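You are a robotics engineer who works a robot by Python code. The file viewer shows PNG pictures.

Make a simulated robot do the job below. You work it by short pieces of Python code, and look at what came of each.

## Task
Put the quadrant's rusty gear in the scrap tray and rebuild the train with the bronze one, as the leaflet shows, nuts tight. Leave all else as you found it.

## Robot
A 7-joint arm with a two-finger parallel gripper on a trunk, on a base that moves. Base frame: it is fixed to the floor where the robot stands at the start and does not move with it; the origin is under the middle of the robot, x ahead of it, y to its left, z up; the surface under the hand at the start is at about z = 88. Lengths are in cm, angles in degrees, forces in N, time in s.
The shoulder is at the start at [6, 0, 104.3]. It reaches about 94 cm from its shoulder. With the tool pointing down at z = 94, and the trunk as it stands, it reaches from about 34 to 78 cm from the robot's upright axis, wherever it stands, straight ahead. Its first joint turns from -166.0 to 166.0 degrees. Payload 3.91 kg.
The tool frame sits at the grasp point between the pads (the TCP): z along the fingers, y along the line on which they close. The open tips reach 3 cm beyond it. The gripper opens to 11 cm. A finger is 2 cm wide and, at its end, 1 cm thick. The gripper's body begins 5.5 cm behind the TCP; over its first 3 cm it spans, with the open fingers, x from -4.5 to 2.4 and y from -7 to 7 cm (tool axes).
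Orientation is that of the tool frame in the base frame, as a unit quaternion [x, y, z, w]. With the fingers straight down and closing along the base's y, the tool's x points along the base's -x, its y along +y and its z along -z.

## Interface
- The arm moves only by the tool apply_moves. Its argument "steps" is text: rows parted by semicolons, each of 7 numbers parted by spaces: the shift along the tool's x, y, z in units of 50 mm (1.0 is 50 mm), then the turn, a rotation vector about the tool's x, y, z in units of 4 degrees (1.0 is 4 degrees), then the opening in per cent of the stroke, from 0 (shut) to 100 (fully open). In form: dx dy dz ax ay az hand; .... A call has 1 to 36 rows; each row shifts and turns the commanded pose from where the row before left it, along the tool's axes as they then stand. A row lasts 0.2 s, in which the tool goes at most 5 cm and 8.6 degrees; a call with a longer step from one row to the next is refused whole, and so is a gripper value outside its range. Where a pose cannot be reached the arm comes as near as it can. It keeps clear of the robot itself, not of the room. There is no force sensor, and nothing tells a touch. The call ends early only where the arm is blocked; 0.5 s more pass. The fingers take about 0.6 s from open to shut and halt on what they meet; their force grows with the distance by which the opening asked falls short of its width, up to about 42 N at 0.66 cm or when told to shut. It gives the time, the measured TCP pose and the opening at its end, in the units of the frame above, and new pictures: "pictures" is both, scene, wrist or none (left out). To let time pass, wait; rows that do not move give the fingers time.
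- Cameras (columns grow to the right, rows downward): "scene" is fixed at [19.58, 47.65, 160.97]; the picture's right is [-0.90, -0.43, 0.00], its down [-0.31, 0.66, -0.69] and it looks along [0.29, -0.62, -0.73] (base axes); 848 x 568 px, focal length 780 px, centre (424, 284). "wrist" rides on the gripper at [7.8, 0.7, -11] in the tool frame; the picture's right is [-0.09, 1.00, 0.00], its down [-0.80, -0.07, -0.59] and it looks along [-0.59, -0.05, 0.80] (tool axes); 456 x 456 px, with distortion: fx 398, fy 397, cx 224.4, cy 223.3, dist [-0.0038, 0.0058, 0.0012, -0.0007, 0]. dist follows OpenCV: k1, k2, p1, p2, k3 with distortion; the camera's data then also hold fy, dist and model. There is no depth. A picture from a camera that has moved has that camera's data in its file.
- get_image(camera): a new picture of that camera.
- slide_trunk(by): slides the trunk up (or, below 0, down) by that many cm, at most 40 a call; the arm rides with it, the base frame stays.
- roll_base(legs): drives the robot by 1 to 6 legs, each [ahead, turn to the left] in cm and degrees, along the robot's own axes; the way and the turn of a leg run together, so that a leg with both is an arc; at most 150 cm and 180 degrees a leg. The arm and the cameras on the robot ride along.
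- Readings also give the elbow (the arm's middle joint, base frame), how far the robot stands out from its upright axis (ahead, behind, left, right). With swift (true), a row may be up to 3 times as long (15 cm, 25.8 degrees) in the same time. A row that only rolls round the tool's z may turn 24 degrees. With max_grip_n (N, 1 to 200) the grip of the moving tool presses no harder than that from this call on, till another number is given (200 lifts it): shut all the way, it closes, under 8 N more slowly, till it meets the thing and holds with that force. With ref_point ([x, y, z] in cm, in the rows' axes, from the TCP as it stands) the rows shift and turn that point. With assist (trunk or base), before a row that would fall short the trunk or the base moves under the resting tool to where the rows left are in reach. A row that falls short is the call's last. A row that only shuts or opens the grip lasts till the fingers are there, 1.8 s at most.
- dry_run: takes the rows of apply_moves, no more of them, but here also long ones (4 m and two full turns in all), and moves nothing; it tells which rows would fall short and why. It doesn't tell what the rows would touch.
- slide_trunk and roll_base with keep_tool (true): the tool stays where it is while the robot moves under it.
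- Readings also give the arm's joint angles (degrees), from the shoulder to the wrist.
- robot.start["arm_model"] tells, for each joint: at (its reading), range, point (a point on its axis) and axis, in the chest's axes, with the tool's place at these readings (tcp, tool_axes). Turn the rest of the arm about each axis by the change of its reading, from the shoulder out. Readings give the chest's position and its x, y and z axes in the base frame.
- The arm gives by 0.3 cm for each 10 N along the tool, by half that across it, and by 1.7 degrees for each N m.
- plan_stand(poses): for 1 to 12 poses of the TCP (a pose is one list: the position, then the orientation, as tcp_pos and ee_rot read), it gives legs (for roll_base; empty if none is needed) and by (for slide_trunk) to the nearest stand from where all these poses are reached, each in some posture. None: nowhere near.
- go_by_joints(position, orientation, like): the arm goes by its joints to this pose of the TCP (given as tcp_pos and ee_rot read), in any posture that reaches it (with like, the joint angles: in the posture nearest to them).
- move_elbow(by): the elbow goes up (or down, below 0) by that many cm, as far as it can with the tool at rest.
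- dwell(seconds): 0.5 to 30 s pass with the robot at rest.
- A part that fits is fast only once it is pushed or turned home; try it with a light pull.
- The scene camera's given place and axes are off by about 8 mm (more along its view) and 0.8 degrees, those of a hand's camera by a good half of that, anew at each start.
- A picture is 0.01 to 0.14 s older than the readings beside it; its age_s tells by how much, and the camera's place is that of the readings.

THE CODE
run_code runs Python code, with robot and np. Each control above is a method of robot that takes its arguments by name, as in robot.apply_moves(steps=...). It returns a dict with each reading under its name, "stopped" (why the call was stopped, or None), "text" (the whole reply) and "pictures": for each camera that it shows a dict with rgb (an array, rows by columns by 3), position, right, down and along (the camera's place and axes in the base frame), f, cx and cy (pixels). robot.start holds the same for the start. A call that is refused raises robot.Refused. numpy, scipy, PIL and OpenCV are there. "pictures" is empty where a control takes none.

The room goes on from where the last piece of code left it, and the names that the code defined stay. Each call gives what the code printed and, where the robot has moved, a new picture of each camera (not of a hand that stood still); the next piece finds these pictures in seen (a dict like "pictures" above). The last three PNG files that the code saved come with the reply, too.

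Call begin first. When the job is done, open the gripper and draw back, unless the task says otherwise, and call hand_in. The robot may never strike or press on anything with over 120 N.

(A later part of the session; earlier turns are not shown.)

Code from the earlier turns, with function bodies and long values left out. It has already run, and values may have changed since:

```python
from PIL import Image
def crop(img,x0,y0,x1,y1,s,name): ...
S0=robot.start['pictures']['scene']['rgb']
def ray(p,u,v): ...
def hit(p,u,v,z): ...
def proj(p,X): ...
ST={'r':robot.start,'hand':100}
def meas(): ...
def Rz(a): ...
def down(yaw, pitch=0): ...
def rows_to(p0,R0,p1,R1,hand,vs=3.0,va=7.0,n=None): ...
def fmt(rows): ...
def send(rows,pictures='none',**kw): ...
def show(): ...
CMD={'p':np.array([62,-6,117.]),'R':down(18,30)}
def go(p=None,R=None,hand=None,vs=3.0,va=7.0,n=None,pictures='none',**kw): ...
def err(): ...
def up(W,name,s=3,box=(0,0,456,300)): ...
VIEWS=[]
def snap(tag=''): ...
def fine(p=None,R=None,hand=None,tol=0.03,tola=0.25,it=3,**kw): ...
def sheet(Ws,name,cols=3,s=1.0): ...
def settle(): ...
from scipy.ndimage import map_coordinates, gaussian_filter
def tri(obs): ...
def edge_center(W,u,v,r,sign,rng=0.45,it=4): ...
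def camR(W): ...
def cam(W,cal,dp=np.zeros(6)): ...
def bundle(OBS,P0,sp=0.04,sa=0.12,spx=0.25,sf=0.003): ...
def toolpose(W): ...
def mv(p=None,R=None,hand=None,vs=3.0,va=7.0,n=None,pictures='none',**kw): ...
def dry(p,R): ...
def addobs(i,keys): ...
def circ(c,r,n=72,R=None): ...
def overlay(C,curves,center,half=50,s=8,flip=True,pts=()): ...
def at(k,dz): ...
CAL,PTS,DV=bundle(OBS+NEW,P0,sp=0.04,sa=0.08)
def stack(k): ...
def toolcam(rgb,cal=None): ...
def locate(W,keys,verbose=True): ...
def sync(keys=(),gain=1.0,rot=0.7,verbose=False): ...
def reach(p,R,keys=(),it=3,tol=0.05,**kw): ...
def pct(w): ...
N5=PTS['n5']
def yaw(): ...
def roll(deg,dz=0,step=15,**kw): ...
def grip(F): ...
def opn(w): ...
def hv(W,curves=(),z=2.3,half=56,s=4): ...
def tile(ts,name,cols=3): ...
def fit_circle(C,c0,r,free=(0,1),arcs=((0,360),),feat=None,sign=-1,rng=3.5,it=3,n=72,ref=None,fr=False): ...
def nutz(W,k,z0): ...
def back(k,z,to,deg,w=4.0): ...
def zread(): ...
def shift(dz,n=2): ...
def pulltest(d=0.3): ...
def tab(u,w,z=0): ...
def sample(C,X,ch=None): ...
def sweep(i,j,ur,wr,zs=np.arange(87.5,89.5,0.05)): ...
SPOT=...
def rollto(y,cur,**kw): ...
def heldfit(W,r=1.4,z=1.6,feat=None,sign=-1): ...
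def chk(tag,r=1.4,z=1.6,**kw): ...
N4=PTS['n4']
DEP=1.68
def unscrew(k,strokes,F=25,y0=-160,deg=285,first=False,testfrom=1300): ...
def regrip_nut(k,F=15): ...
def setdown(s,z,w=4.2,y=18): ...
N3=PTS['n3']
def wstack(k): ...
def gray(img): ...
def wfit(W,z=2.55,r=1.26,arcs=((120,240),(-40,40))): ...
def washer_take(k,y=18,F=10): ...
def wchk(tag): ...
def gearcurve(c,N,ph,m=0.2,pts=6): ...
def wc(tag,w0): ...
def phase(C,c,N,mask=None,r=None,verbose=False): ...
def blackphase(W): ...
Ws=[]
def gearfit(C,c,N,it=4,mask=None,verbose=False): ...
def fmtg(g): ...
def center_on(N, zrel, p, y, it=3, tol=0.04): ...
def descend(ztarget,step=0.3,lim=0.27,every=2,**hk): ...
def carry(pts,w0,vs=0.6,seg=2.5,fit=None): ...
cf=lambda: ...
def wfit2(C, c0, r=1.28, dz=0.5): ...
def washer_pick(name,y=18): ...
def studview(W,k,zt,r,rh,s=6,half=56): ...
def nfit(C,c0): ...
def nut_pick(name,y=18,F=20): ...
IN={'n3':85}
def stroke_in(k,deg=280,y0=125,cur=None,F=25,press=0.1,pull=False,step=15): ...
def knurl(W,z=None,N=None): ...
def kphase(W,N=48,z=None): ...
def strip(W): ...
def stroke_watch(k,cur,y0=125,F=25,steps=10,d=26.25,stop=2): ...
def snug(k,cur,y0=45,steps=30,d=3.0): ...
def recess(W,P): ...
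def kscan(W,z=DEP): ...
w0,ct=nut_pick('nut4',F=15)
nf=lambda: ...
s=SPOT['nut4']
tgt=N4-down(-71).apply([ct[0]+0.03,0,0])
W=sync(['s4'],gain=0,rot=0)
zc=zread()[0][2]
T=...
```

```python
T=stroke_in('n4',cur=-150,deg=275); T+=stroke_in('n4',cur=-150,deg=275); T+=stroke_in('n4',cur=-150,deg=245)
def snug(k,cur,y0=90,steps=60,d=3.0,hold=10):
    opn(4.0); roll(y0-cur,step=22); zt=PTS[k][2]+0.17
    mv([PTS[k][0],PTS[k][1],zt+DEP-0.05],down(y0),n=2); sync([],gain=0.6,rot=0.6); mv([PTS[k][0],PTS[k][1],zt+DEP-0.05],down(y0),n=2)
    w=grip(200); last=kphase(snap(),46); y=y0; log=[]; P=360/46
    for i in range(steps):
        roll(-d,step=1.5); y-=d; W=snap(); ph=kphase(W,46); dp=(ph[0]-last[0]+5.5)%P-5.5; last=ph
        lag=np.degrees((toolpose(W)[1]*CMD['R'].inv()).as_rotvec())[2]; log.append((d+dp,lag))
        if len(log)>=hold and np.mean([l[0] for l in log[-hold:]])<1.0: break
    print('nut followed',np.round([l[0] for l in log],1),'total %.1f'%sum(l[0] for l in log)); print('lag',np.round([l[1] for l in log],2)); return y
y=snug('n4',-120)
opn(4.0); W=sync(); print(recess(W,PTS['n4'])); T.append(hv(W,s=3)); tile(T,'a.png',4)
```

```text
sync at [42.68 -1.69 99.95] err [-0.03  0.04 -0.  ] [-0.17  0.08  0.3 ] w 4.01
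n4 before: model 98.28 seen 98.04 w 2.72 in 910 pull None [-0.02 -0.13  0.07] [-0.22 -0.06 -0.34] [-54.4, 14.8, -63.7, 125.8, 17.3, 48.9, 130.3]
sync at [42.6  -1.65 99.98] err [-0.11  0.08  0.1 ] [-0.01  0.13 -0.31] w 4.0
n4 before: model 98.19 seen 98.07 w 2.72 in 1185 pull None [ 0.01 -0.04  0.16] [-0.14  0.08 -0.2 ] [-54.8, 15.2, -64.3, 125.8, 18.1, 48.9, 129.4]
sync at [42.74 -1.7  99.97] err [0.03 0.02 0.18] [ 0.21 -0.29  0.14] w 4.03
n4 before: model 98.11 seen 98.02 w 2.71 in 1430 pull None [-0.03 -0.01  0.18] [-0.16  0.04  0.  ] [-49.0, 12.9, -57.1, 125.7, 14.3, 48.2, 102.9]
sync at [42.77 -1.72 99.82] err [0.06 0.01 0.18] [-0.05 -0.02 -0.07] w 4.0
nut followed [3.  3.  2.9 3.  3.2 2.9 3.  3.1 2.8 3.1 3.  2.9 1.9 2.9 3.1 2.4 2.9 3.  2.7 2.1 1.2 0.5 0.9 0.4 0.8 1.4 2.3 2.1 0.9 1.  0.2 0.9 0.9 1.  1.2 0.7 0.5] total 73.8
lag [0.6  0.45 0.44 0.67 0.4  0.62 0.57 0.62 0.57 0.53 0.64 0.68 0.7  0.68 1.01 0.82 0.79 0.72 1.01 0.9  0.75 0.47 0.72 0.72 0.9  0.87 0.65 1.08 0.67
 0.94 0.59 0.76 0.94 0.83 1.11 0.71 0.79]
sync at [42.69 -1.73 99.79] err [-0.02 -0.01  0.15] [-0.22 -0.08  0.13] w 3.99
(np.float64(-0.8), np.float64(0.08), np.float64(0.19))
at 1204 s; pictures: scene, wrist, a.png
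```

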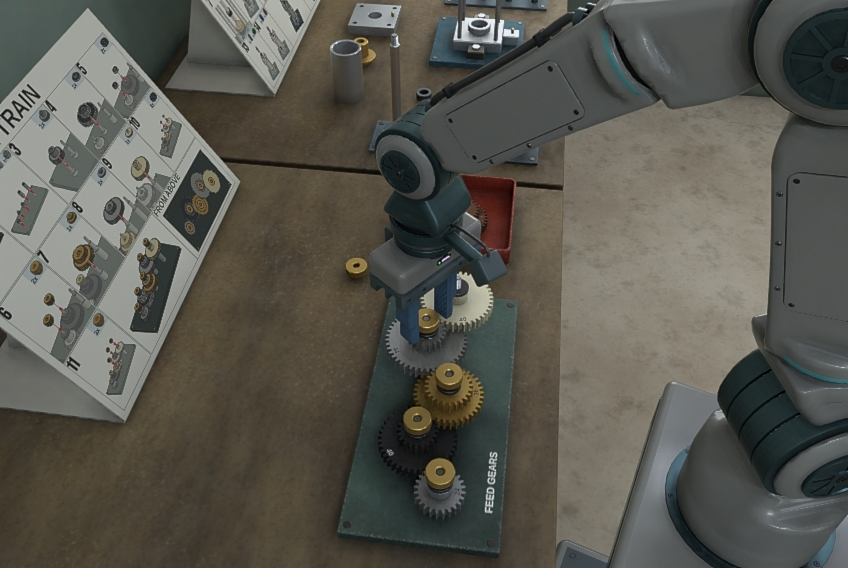

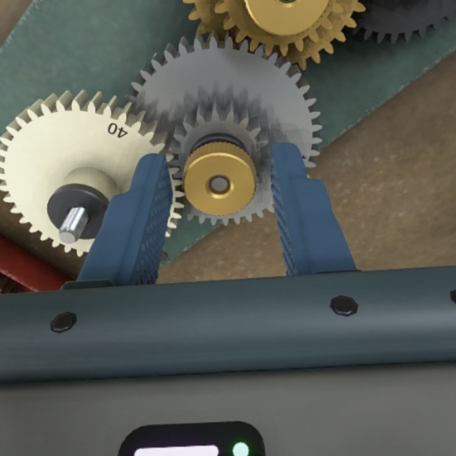

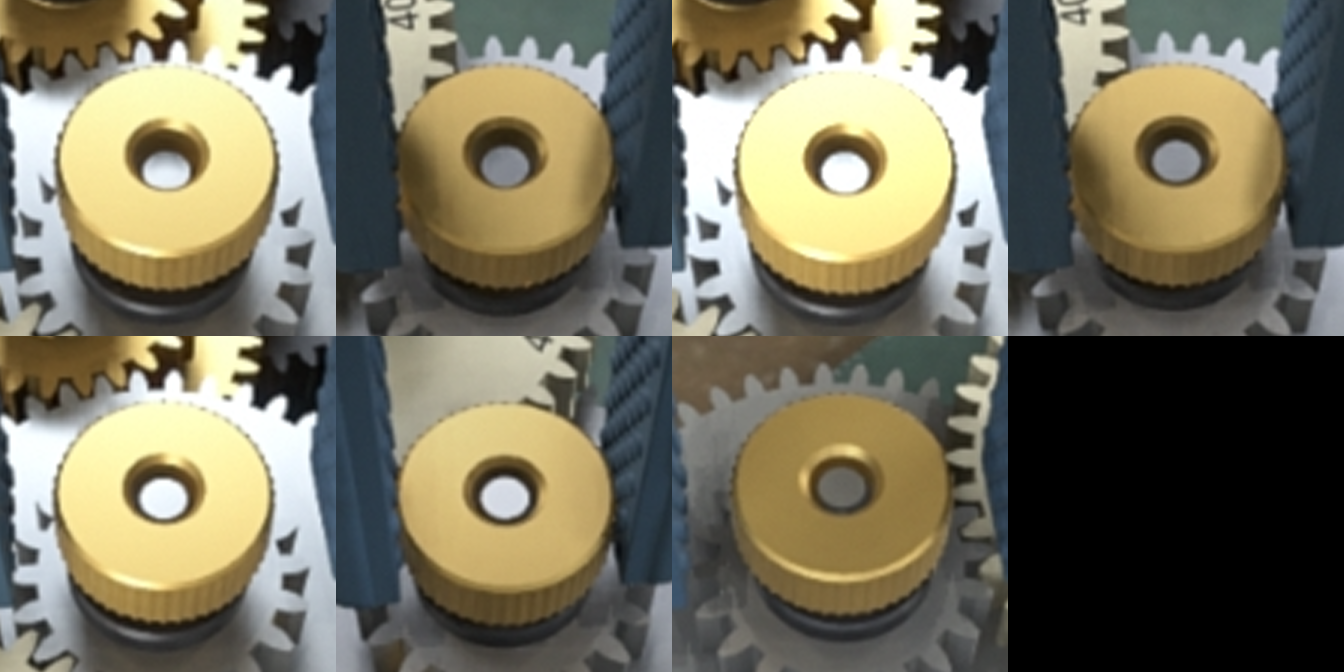

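```python
shift(3,n=3); mv([N4[0],N4[1],105],down(0))
w0,ct=nut_pick('nut5',F=15)
roll(-71-18,step=8); s=SPOT['nut5']; print(nf())
carry([[s[0],s[1],93.4],[52,-10.5,93.6],[50,-10,103.5],[N5[0],N5[1],103.5]],w0,vs=0.7,seg=3.5,fit=nf)
tgt=N5-down(-71).apply([ct[0]+0.02,0,0])
W=reach([tgt[0],tgt[1],103.15],down(-71),['s4'],it=2,tol=0.07,vs=0.5)
shift(-0.3,n=2); W=sync(['s4'],gain=0,rot=0); print(heldfit(W,z=1.65)); print(fmtg(gearfit(toolcam(W['rgb']),[0,0,102.85-95.91],40)))
tile([studview(W,'n5',1.65,1.4,0.45)],'b.png',1)
```

```text
sync at [ 57.81 -12.8   93.5 ] err [ 0.04 -0.03 -0.1 ] [-0.1  -0.18  0.15] w 4.2
seen [ 57.75 -12.85  89.68] 0.1132628111722867
sync at [ 57.73 -12.95  91.41] err [-0.02 -0.1   0.08] [-0.02 -0.19  0.15] w 4.2
[0.02 0.03 1.65] 0.12169179232777913 [ 57.86 -12.82  91.26]
held 2.7 [0.03 0.   1.65]
[ 0.02 -0.01  1.65]
at [57.82, -12.61, 93.38] 2.7 [ 0.02 -0.02  1.65]
at [52.11, -10.43, 93.48] 2.7 [ 0.02 -0.01  1.65]
at [50.14, -10.04, 103.44] 2.7 [ 0.05 -0.01  1.65]
at [41.64, -7.63, 103.47] 2.7 [ 0.02 -0.01  1.65]
sync at [ 41.68  -7.73 103.12] err [ 0.08 -0.04 -0.03] [ 0.11  0.37 -0.12] w 2.7
sync at [ 41.68  -7.72 103.12] err [ 0.08 -0.04 -0.03] [ 0.1   0.37 -0.12] w 2.7
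sync at [ 41.62  -7.63 102.9 ] err [0.02 0.05 0.05] [-0.08 -0.23 -0.07] w 2.7
[ 0.01 -0.01  1.65]
c [ 0.06 -0.03  6.94] ph 1.80 res 0.006 n 31
stud in tool [ 0.01 -0.05  3.67]
at 1237 s; pictures: scene, wrist, a.png, b.png
```

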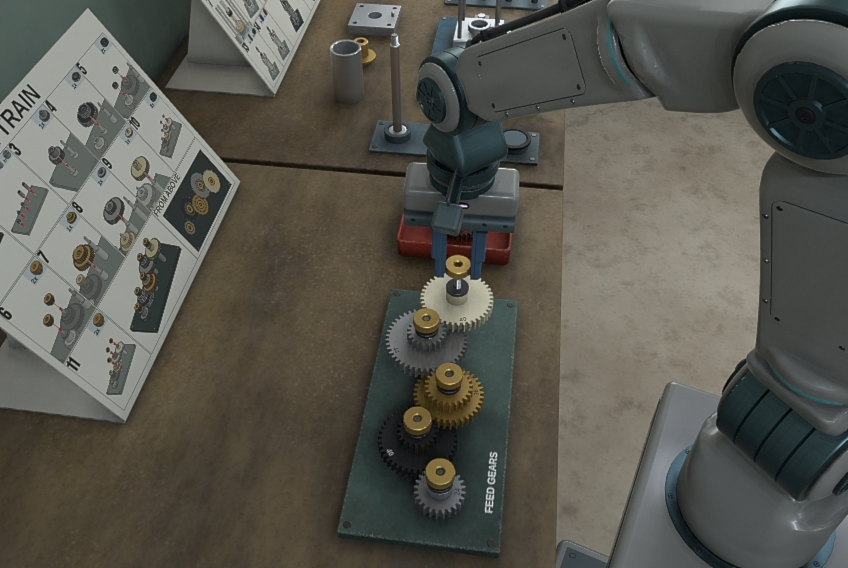

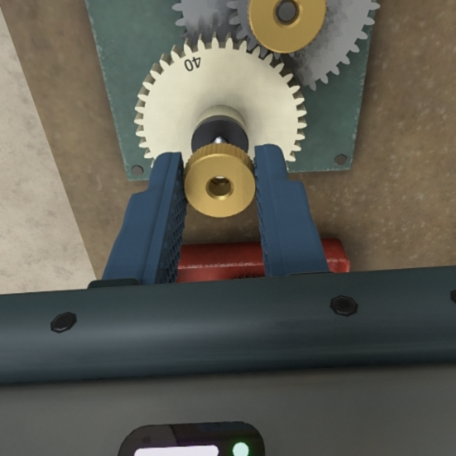

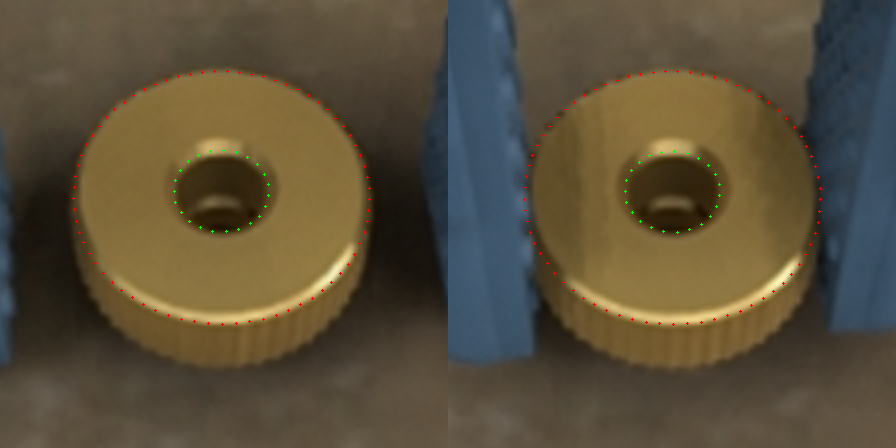

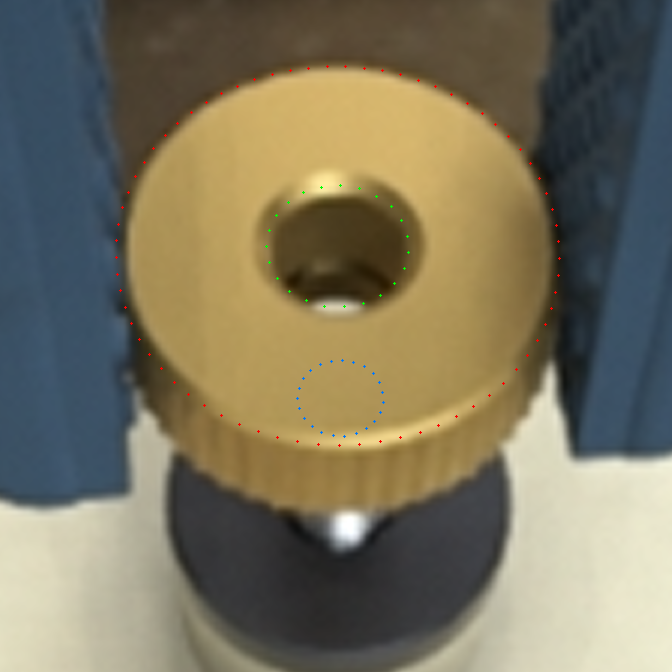

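```python
T=descend(101.27,step=0.15,lim=0.22,every=3,half=56,s=3); print(ST['r']['gripper_width'],heldfit(VIEWS[-1],z=1.65))
zc=zread()[0][2]; print('contact',zc,'expected',N5[2]+0.62+1.65)
if abs(zc-(N5[2]+0.62+1.65))<0.2:
    shift(0.05,n=1); roll(-85,dz=-0.025,step=10); err(); IN['n5']=85
    T+=stroke_in('n5',cur=-156,deg=275); T+=stroke_in('n5',cur=-150,deg=275,pull=True)
tile(T,'a.png',4)
```

```text
102.70 [0.01 0.08 0.05] [-0.07 -0.26 -0.09]
102.55 [-0.09 -0.02  0.07] [-0.14 -0.26 -0.07]
102.40 [0.04 0.08 0.06] [-0.11 -0.3  -0.08]
102.25 [0.04 0.08 0.01] [-0.07 -0.23 -0.07]
102.10 [-0.06  0.06  0.11] [-0.06 -0.26 -0.08]
101.95 [0.01 0.09 0.04] [-0.07 -0.31 -0.05]
101.80 [-0.09  0.11  0.15] [-0.07 -0.23 -0.13]
101.65 [0.01 0.09 0.1 ] [-0.02 -0.32 -0.08]
101.50 [-0.01  0.04  0.11] [-0.09 -0.37 -0.21]
101.35 [-0.01  0.04  0.26] [-0.07 -0.32 -0.16]
held up
2.7 [ 0.04 -0.01  1.65]
contact 101.60651826129828 expected 101.50215707064164
t 1245.0 tcp [41.65, -7.64, 101.66] err [0.05 0.04 0.29] [-0.11 -0.61  0.49] w 2.7 j [-60.1, 36.9, -92.8, 125.5, 42.4, 63.3, 100.3]
sync at [ 41.57  -7.62 101.44] err [-0.02  0.02 -0.07] [-0.01 -0.04 -0.12] w 3.99
n5 before: model 99.83 seen 99.72 w 2.72 in 360 pull None [-0.02 -0.08  0.03] [ 0.09 -0.33  0.27] [-59.9, 33.9, -91.0, 125.3, 39.5, 61.7, 97.5]
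sync at [ 41.52  -7.57 101.61] err [-0.07  0.07  0.18] [ 0.02 -0.17  0.01] w 3.97
n5 before: model 99.75 seen 99.76 w 2.74 in 635 pull 0.050827488470559956 [ 0.1  -0.03  0.01] [0.   0.   0.27] [-59.4, 33.8, -90.2, 125.2, 39.4, 61.6, 97.3]
at 1272 s; pictures: scene, wrist, a.png
```

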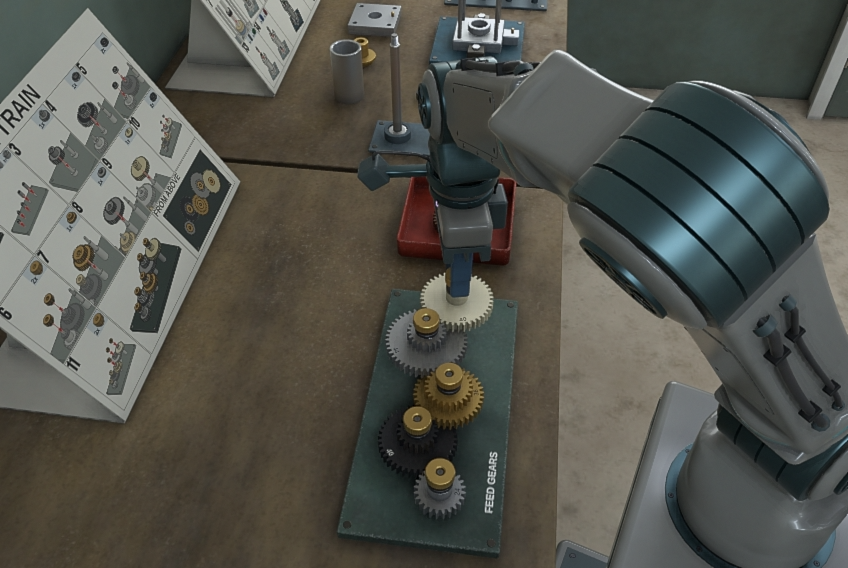

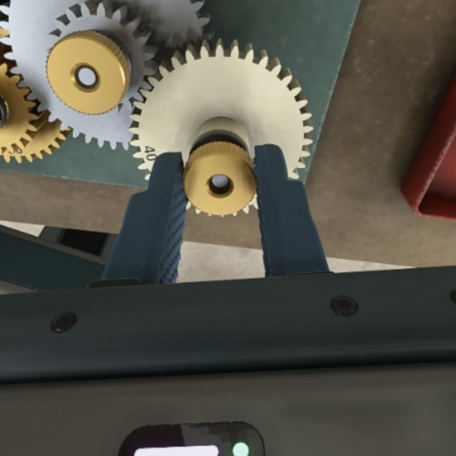

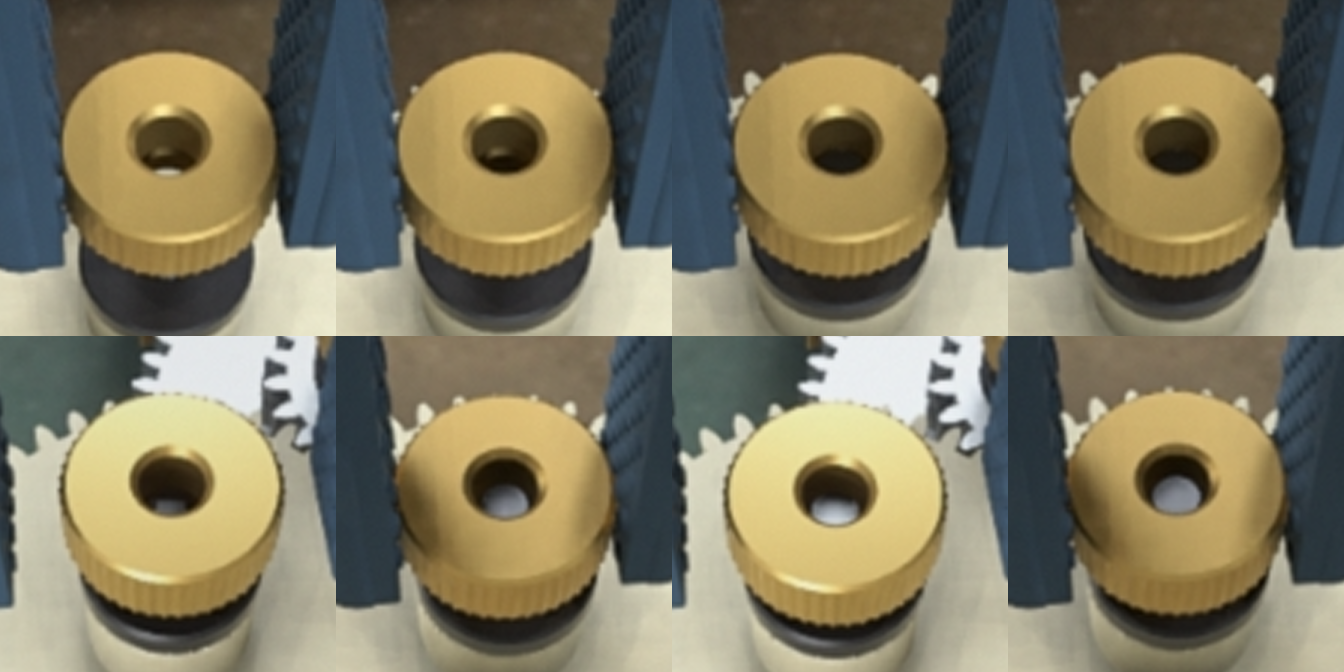

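```python
T=stroke_in('n5',cur=-150,deg=275); T+=stroke_in('n5',cur=-150,deg=275); T+=stroke_in('n5',cur=-150,deg=245)
y=snug('n5',-120,hold=14)
opn(4.0); W=sync(); print(recess(W,PTS['n5'])); T.append(hv(W,s=3)); tile(T,'a.png',4)
```

```text
sync at [ 41.53  -7.52 101.42] err [-0.06  0.12  0.08] [ 0.13 -0.09 -0.01] w 4.01
n5 before: model 99.67 seen 99.55 w 2.72 in 910 pull None [-0.01 -0.07  0.1 ] [0.11 0.03 0.27] [-59.4, 34.4, -90.6, 125.2, 39.9, 61.9, 96.9]
sync at [ 41.53  -7.46 101.52] err [-0.05  0.18  0.25] [-0.09 -0.2   0.23] w 4.0
n5 before: model 99.59 seen 99.67 w 2.72 in 1185 pull None [ 0.1   0.03 -0.06] [ 0.25 -0.05 -0.09] [-59.1, 36.3, -91.5, 125.3, 41.9, 63.3, 95.2]
sync at [ 41.61  -7.7  101.34] err [ 0.02 -0.06  0.16] [-0.15  0.13  0.34] w 3.97
n5 before: model 99.51 seen 99.45 w 2.68 in 1430 pull None [0.06 0.03 0.06] [ 0.06 -0.1   0.1 ] [-58.8, 28.1, -86.2, 125.4, 34.2, 57.6, 73.0]
sync at [ 41.78  -7.7  101.09] err [ 0.19 -0.06  0.06] [-0.15  0.05 -0.13] w 3.99
nut followed [3.  2.9 3.  2.9 2.9 2.8 3.  2.7 2.6 1.7 1.6 2.4 2.4 2.5 2.  2.4 2.8 2.6 2.2 2.6 2.6 1.9 0.5 0.8 0.7 0.6 0.9 2.3 2.3 1.8 2.8 2.9 1.7 1.1 1.  1.  0.9
 0.9 1.  1.5 0.4 0.8 0.5 0.4 0.4 0.8] total 83.4
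lag [0.55 0.52 0.51 0.44 0.52 0.65 0.6  0.69 0.59 0.64 0.63 0.7  0.69 0.65 0.69 0.38 0.72 0.78 0.66 0.74 0.59 0.75 0.53 0.56 0.75 0.67 0.87 0.55 0.48
 0.58 0.79 0.9  0.55 0.79 0.63 0.9  0.78 0.84 0.65 0.85 0.59 0.75 0.46 0.55 0.65 0.77]
sync at [ 41.57  -7.7  100.99] err [-0.02 -0.06 -0.04] [ 0.13 -0.1   0.15] w 3.98
(np.float64(-0.773), np.float64(0.08), np.float64(0.19))
at 1347 s; pictures: scene, wrist, a.png
```

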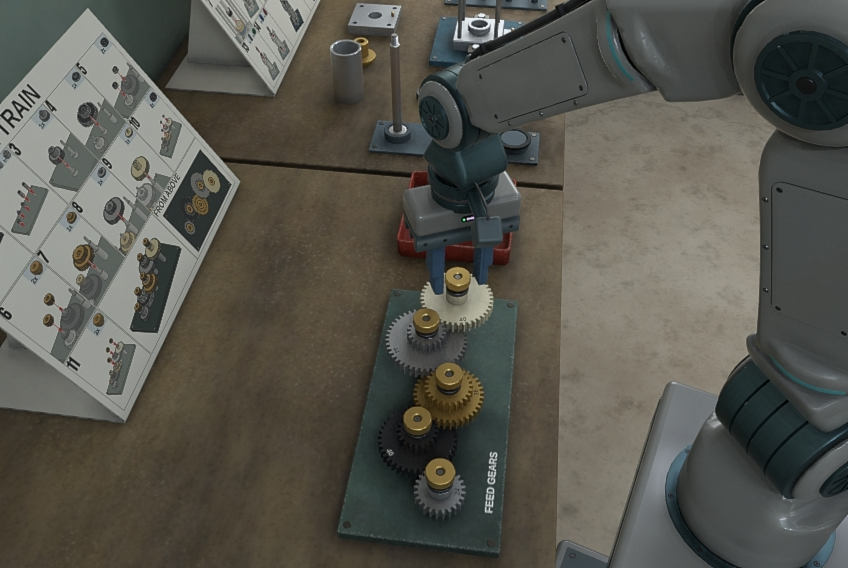

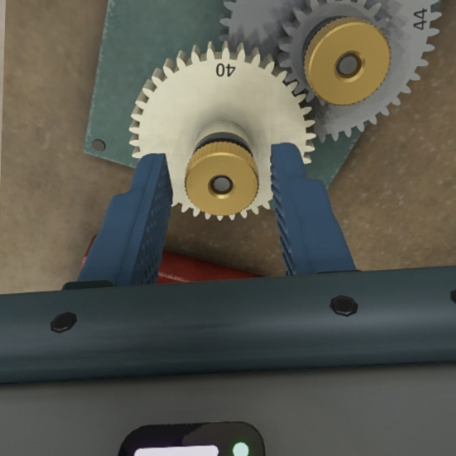

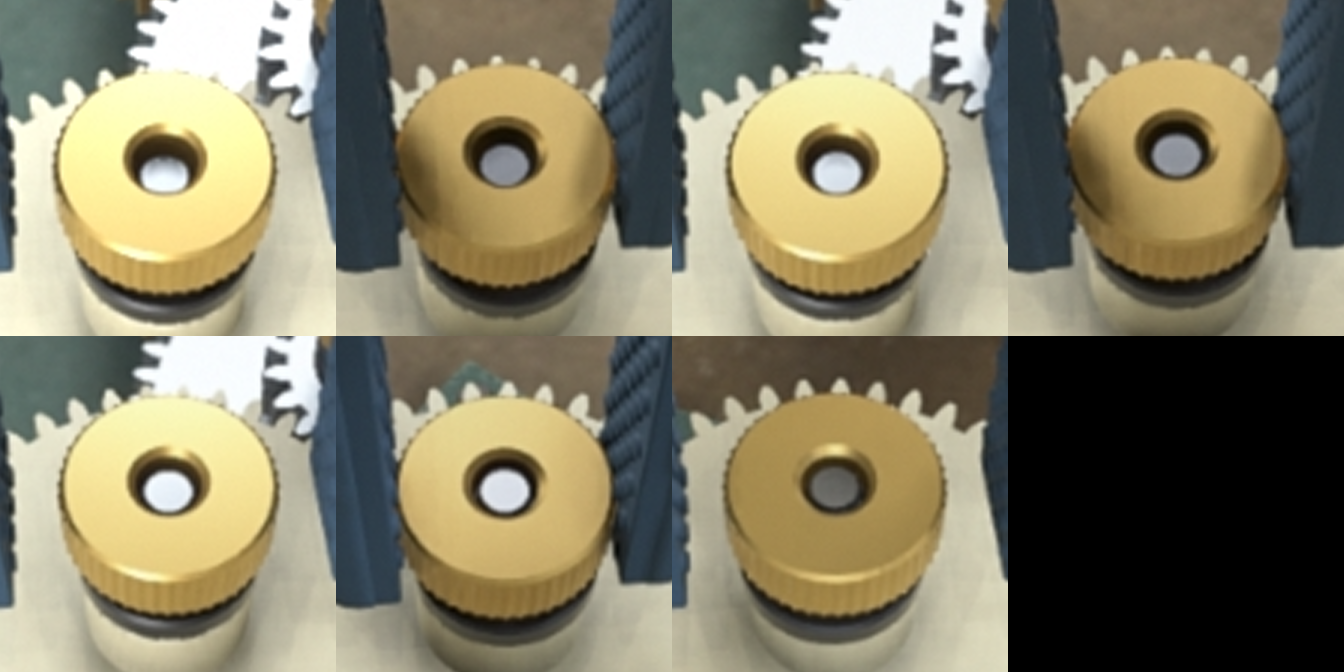

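```python
y=snug('n5',y,y0=30,steps=24,hold=10)
opn(4.0); W=sync(); print('n5',recess(W,PTS['n5']))
shift(3.5,n=3); mv([N4[0],N4[1],104.5],down(30)); reach([N4[0],N4[1],102.5],down(30),it=1); mv([N4[0],N4[1],N4[2]+0.17+DEP],vs=0.8)
y=snug('n4',30,y0=30,steps=24,hold=10)
opn(4.0); W=sync(); print('n4',recess(W,PTS['n4']))
shift(5,n=4)
```

```text
sync at [ 41.68  -7.6  101.17] err [0.09 0.04 0.14] [ 0.25  0.15 -0.26] w 3.98
nut followed [1.1 1.6 0.2 0.8 0.2 1.1 0.4 1.2 0.8 0.3] total 7.7
lag [0.67 1.11 0.65 0.99 0.6  0.91 0.69 1.02 0.85 0.61]
sync at [ 41.45  -7.49 101.03] err [-0.13  0.15  0.  ] [-0.3  -0.19 -0.08] w 3.98
n5 (np.float64(-0.801), np.float64(0.07), np.float64(0.2))
sync at [ 42.73  -1.69 102.49] err [ 0.02  0.04 -0.01] [-0.08  0.01  0.16] w 3.98
sync at [42.77 -1.8  99.66] err [ 0.05 -0.07  0.02] [-0.01 -0.    0.15] w 3.98
nut followed [1.5 1.4 0.6 0.6 0.3 0.4 0.7 0.6 0.5 0.8] total 7.5
lag [0.68 0.83 0.73 0.66 0.57 0.65 0.6  0.54 0.51 0.68]
sync at [42.78 -1.87 99.72] err [ 0.07 -0.14  0.08] [-0.15 -0.07  0.05] w 4.05
n4 (np.float64(-0.82), np.float64(0.07), np.float64(0.01))
at 1376 s; pictures: scene, wrist
```

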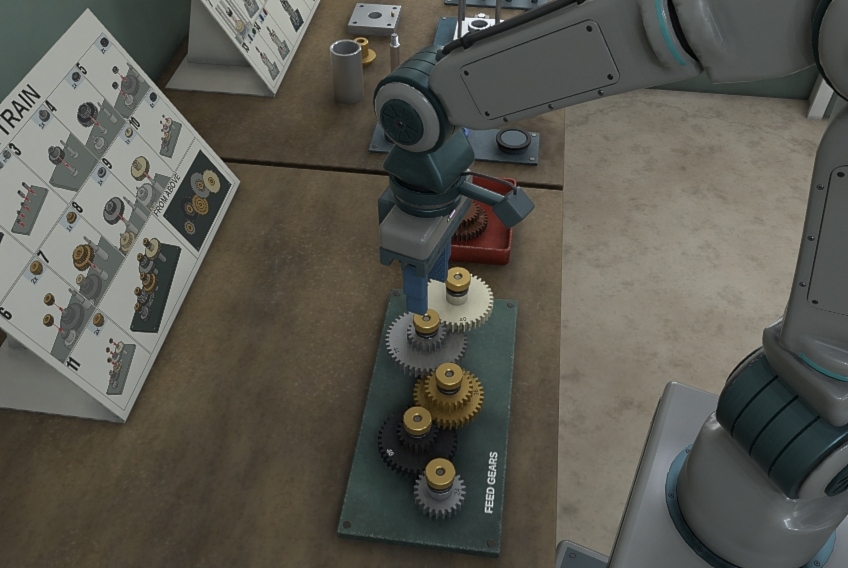

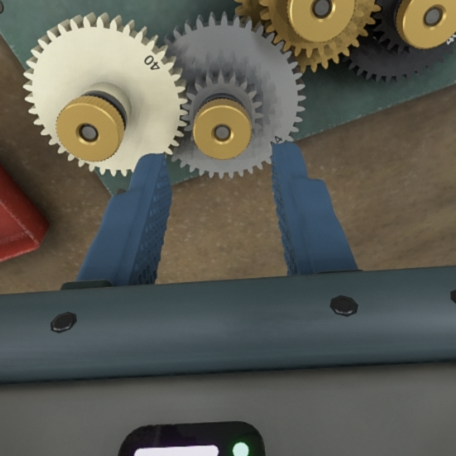

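```python
shift(3,n=2); opn(11)
mv([42,2,107],down(-60)); mv([42,2,106],down(-90,20)); mv([44,3,104],down(-120,35)); settle(); Wa=snap()
mv([47,-3,104],down(-150,35)); settle(); Wb=snap()
mv([44,-3,109],down(-90,0)); mv([38.5,1,112],down(18)); settle(); Wc=snap()
sheet([VIEWS[15],Wa,VIEWS[16],Wb],'a.png',2,1.5); up(Wc,'b.png')
mv([38,-14,117],down(10)); mv([38,-27.4,117],down(0)); ST['r']=robot.dwell(seconds=2); show()
S1=robot.get_image(camera='scene')['pictures']['scene']['rgb']
Image.fromarray(np.hstack([S0[:,300:580],S1[:,300:580]])).resize((1120,1136),Image.LANCZOS).save('c.png')
```

```text
t 1397.2 tcp [38.09, -27.42, 116.95] rot [-0.001, 1.0, 0.002, 0.001] w 10.99 j [-73.6, -18.6, -98.7, 98.1, -18.3, 79.6, -22.2]
at 1397 s; pictures: scene, wrist, a.png, b.png, c.png
```

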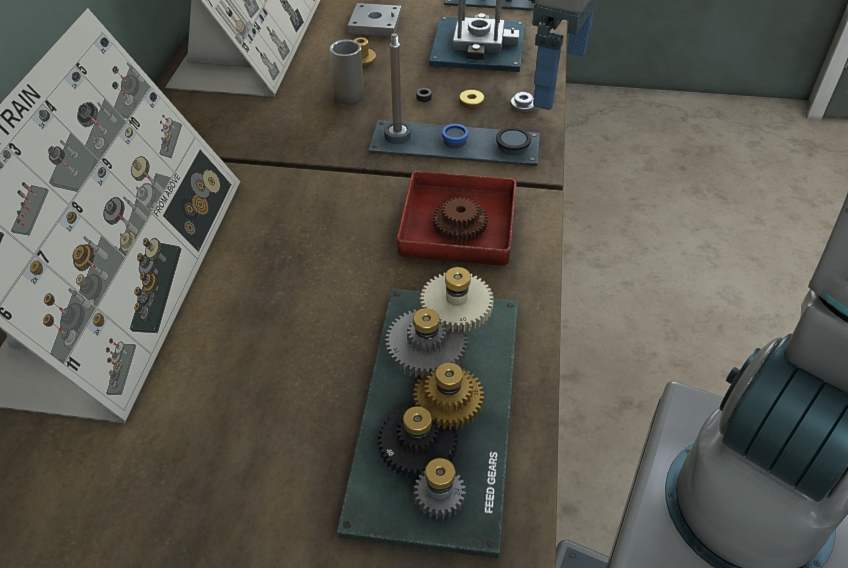

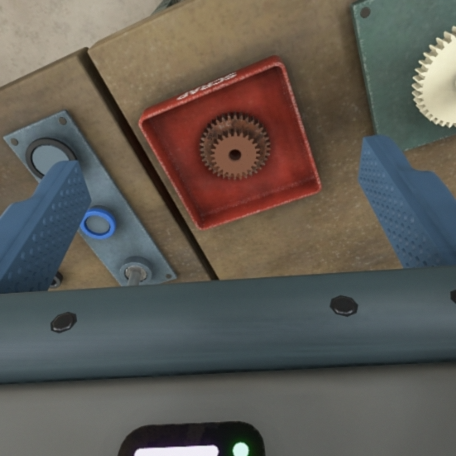

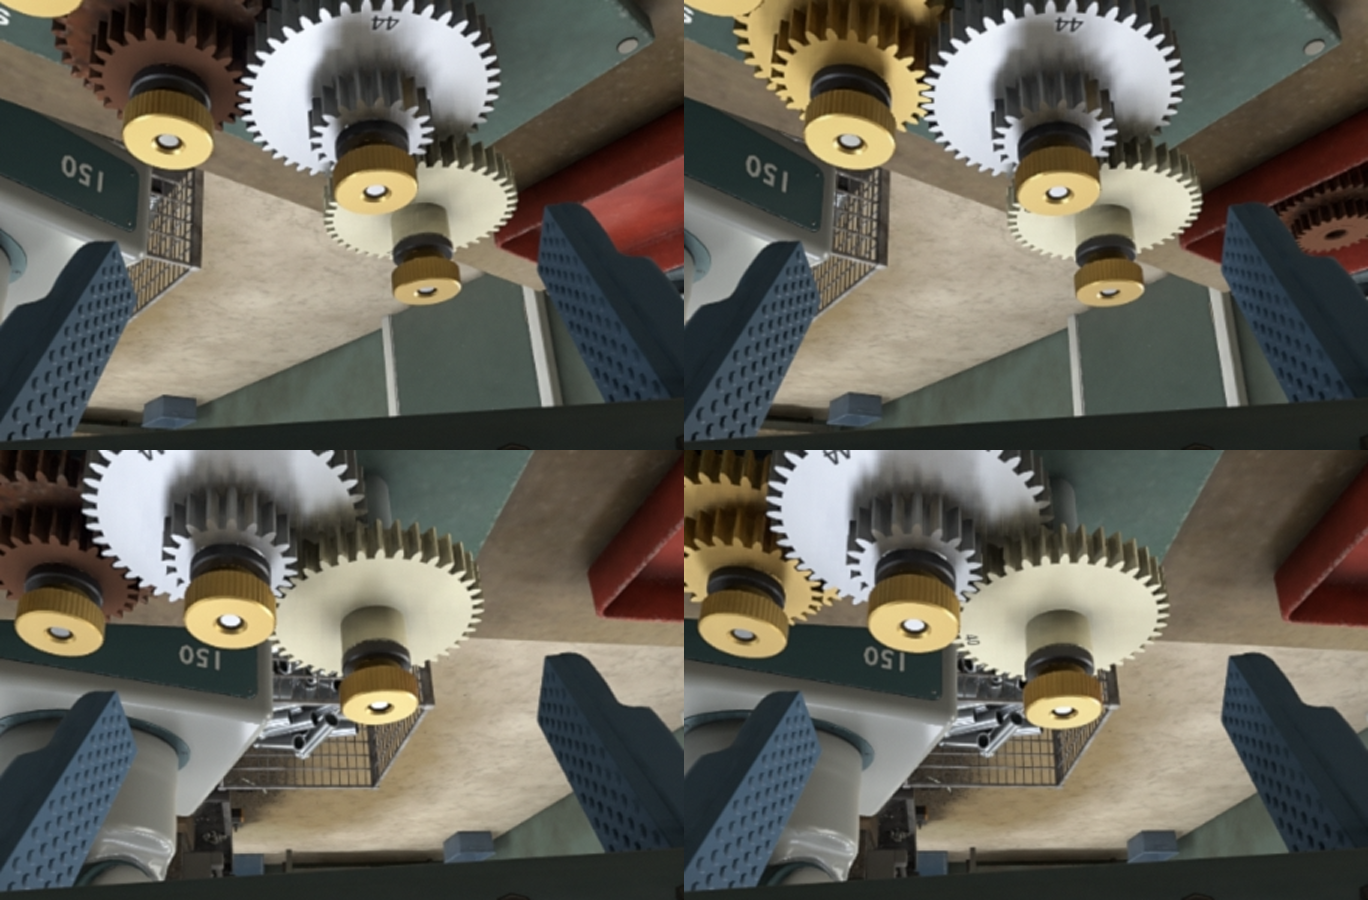

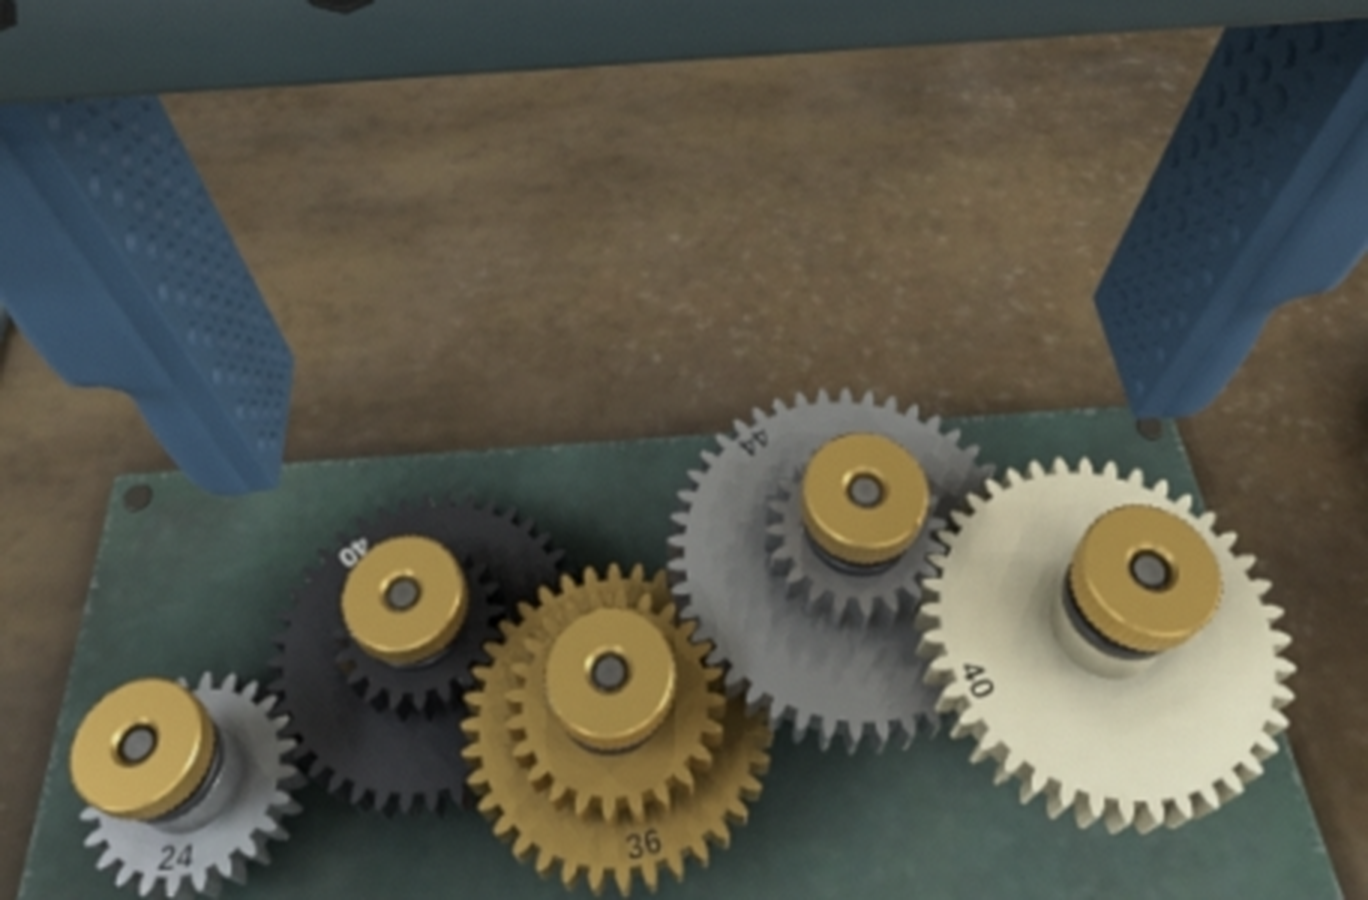

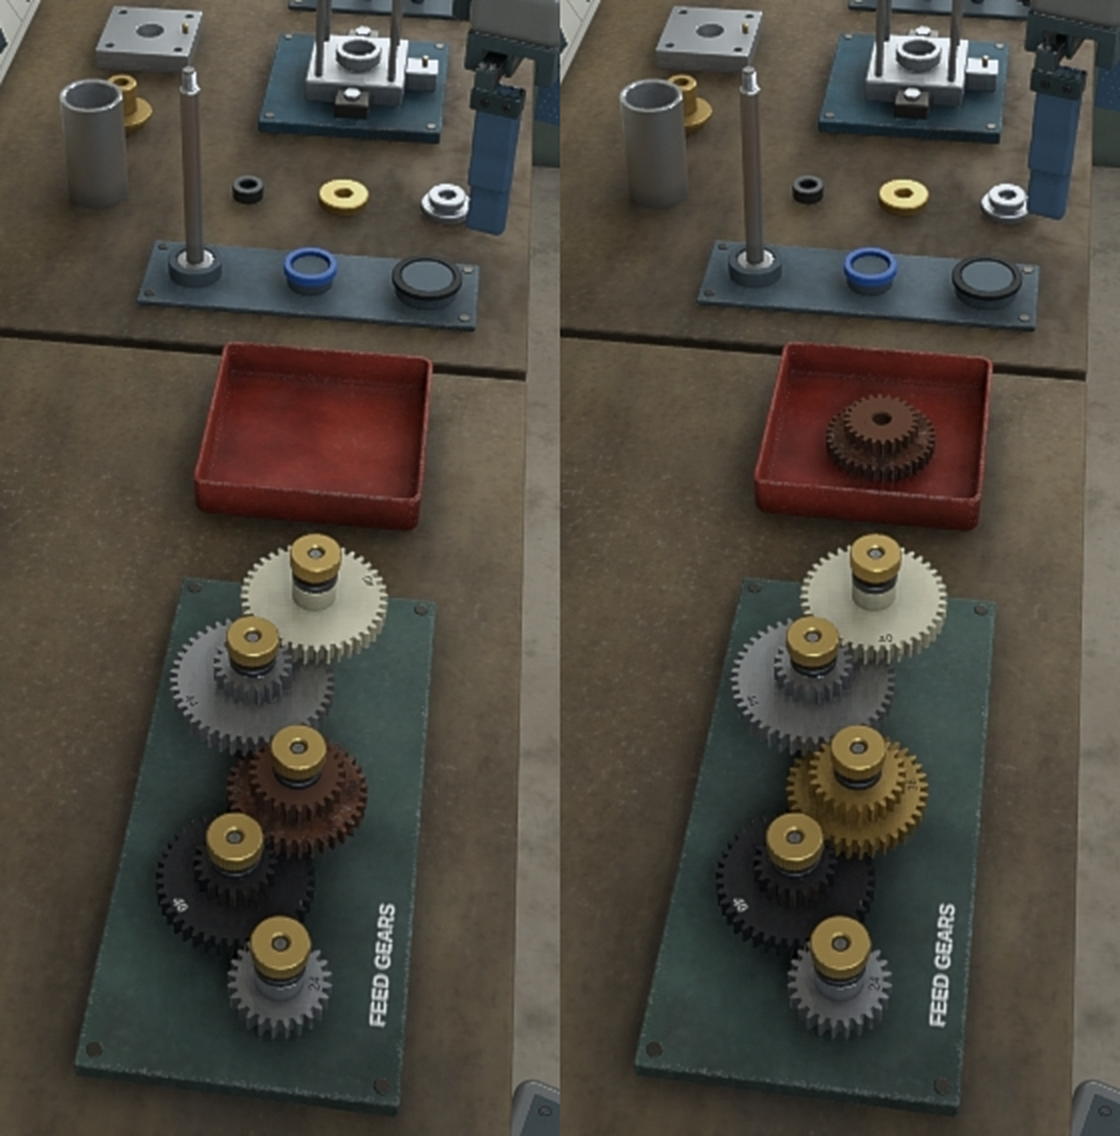

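```python
C=cam(Wc,CAL); PTS['n1']=hit(C,456-137/3,300-744/3,PTS['n2'][2]); print(PTS['n1'],np.linalg.norm((PTS['n1']-PTS['n2'])[:2]))
for k in ('n1','n2','n3','n4','n5'): print(k,recess(Wc,PTS[k]))
for V in Ws: print('n2',recess(V,PTS['n2']))
tile([overlay(C,[],PTS[k],half=36,s=6) for k in ('n1','n2','n3')],'a.png')
```

```text
[34.39 13.03 95.11] 6.354657375867189
n1 (np.float64(-0.791), np.float64(0.04), np.float64(0.0))
n2 (np.float64(-0.804), np.float64(0.06), np.float64(0.2))
n3 (np.float64(-0.82), np.float64(0.07), np.float64(0.17))
n4 (np.float64(-0.816), np.float64(0.04), np.float64(0.0))
n5 (np.float64(-0.836), np.float64(0.05), np.float64(0.01))
n2 (np.float64(0.206), np.float64(0.06), np.float64(0.01))
n2 (np.float64(0.156), np.float64(0.04), np.float64(0.18))
n2 (np.float64(-0.752), np.float64(0.07), np.float64(0.3))
at 1397 s; pictures: a.png
```

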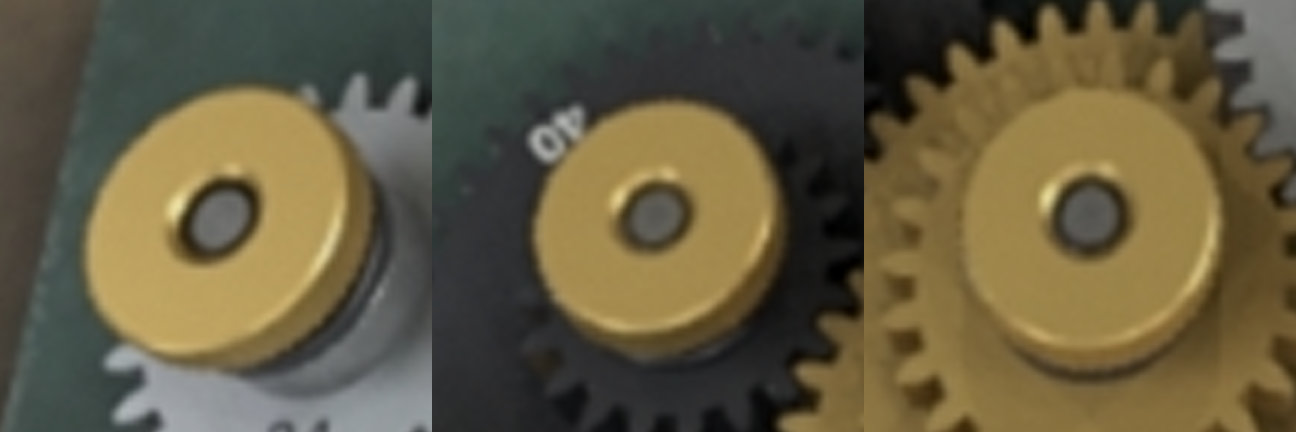

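Request:
hand_in()

```text
Handed in.
```

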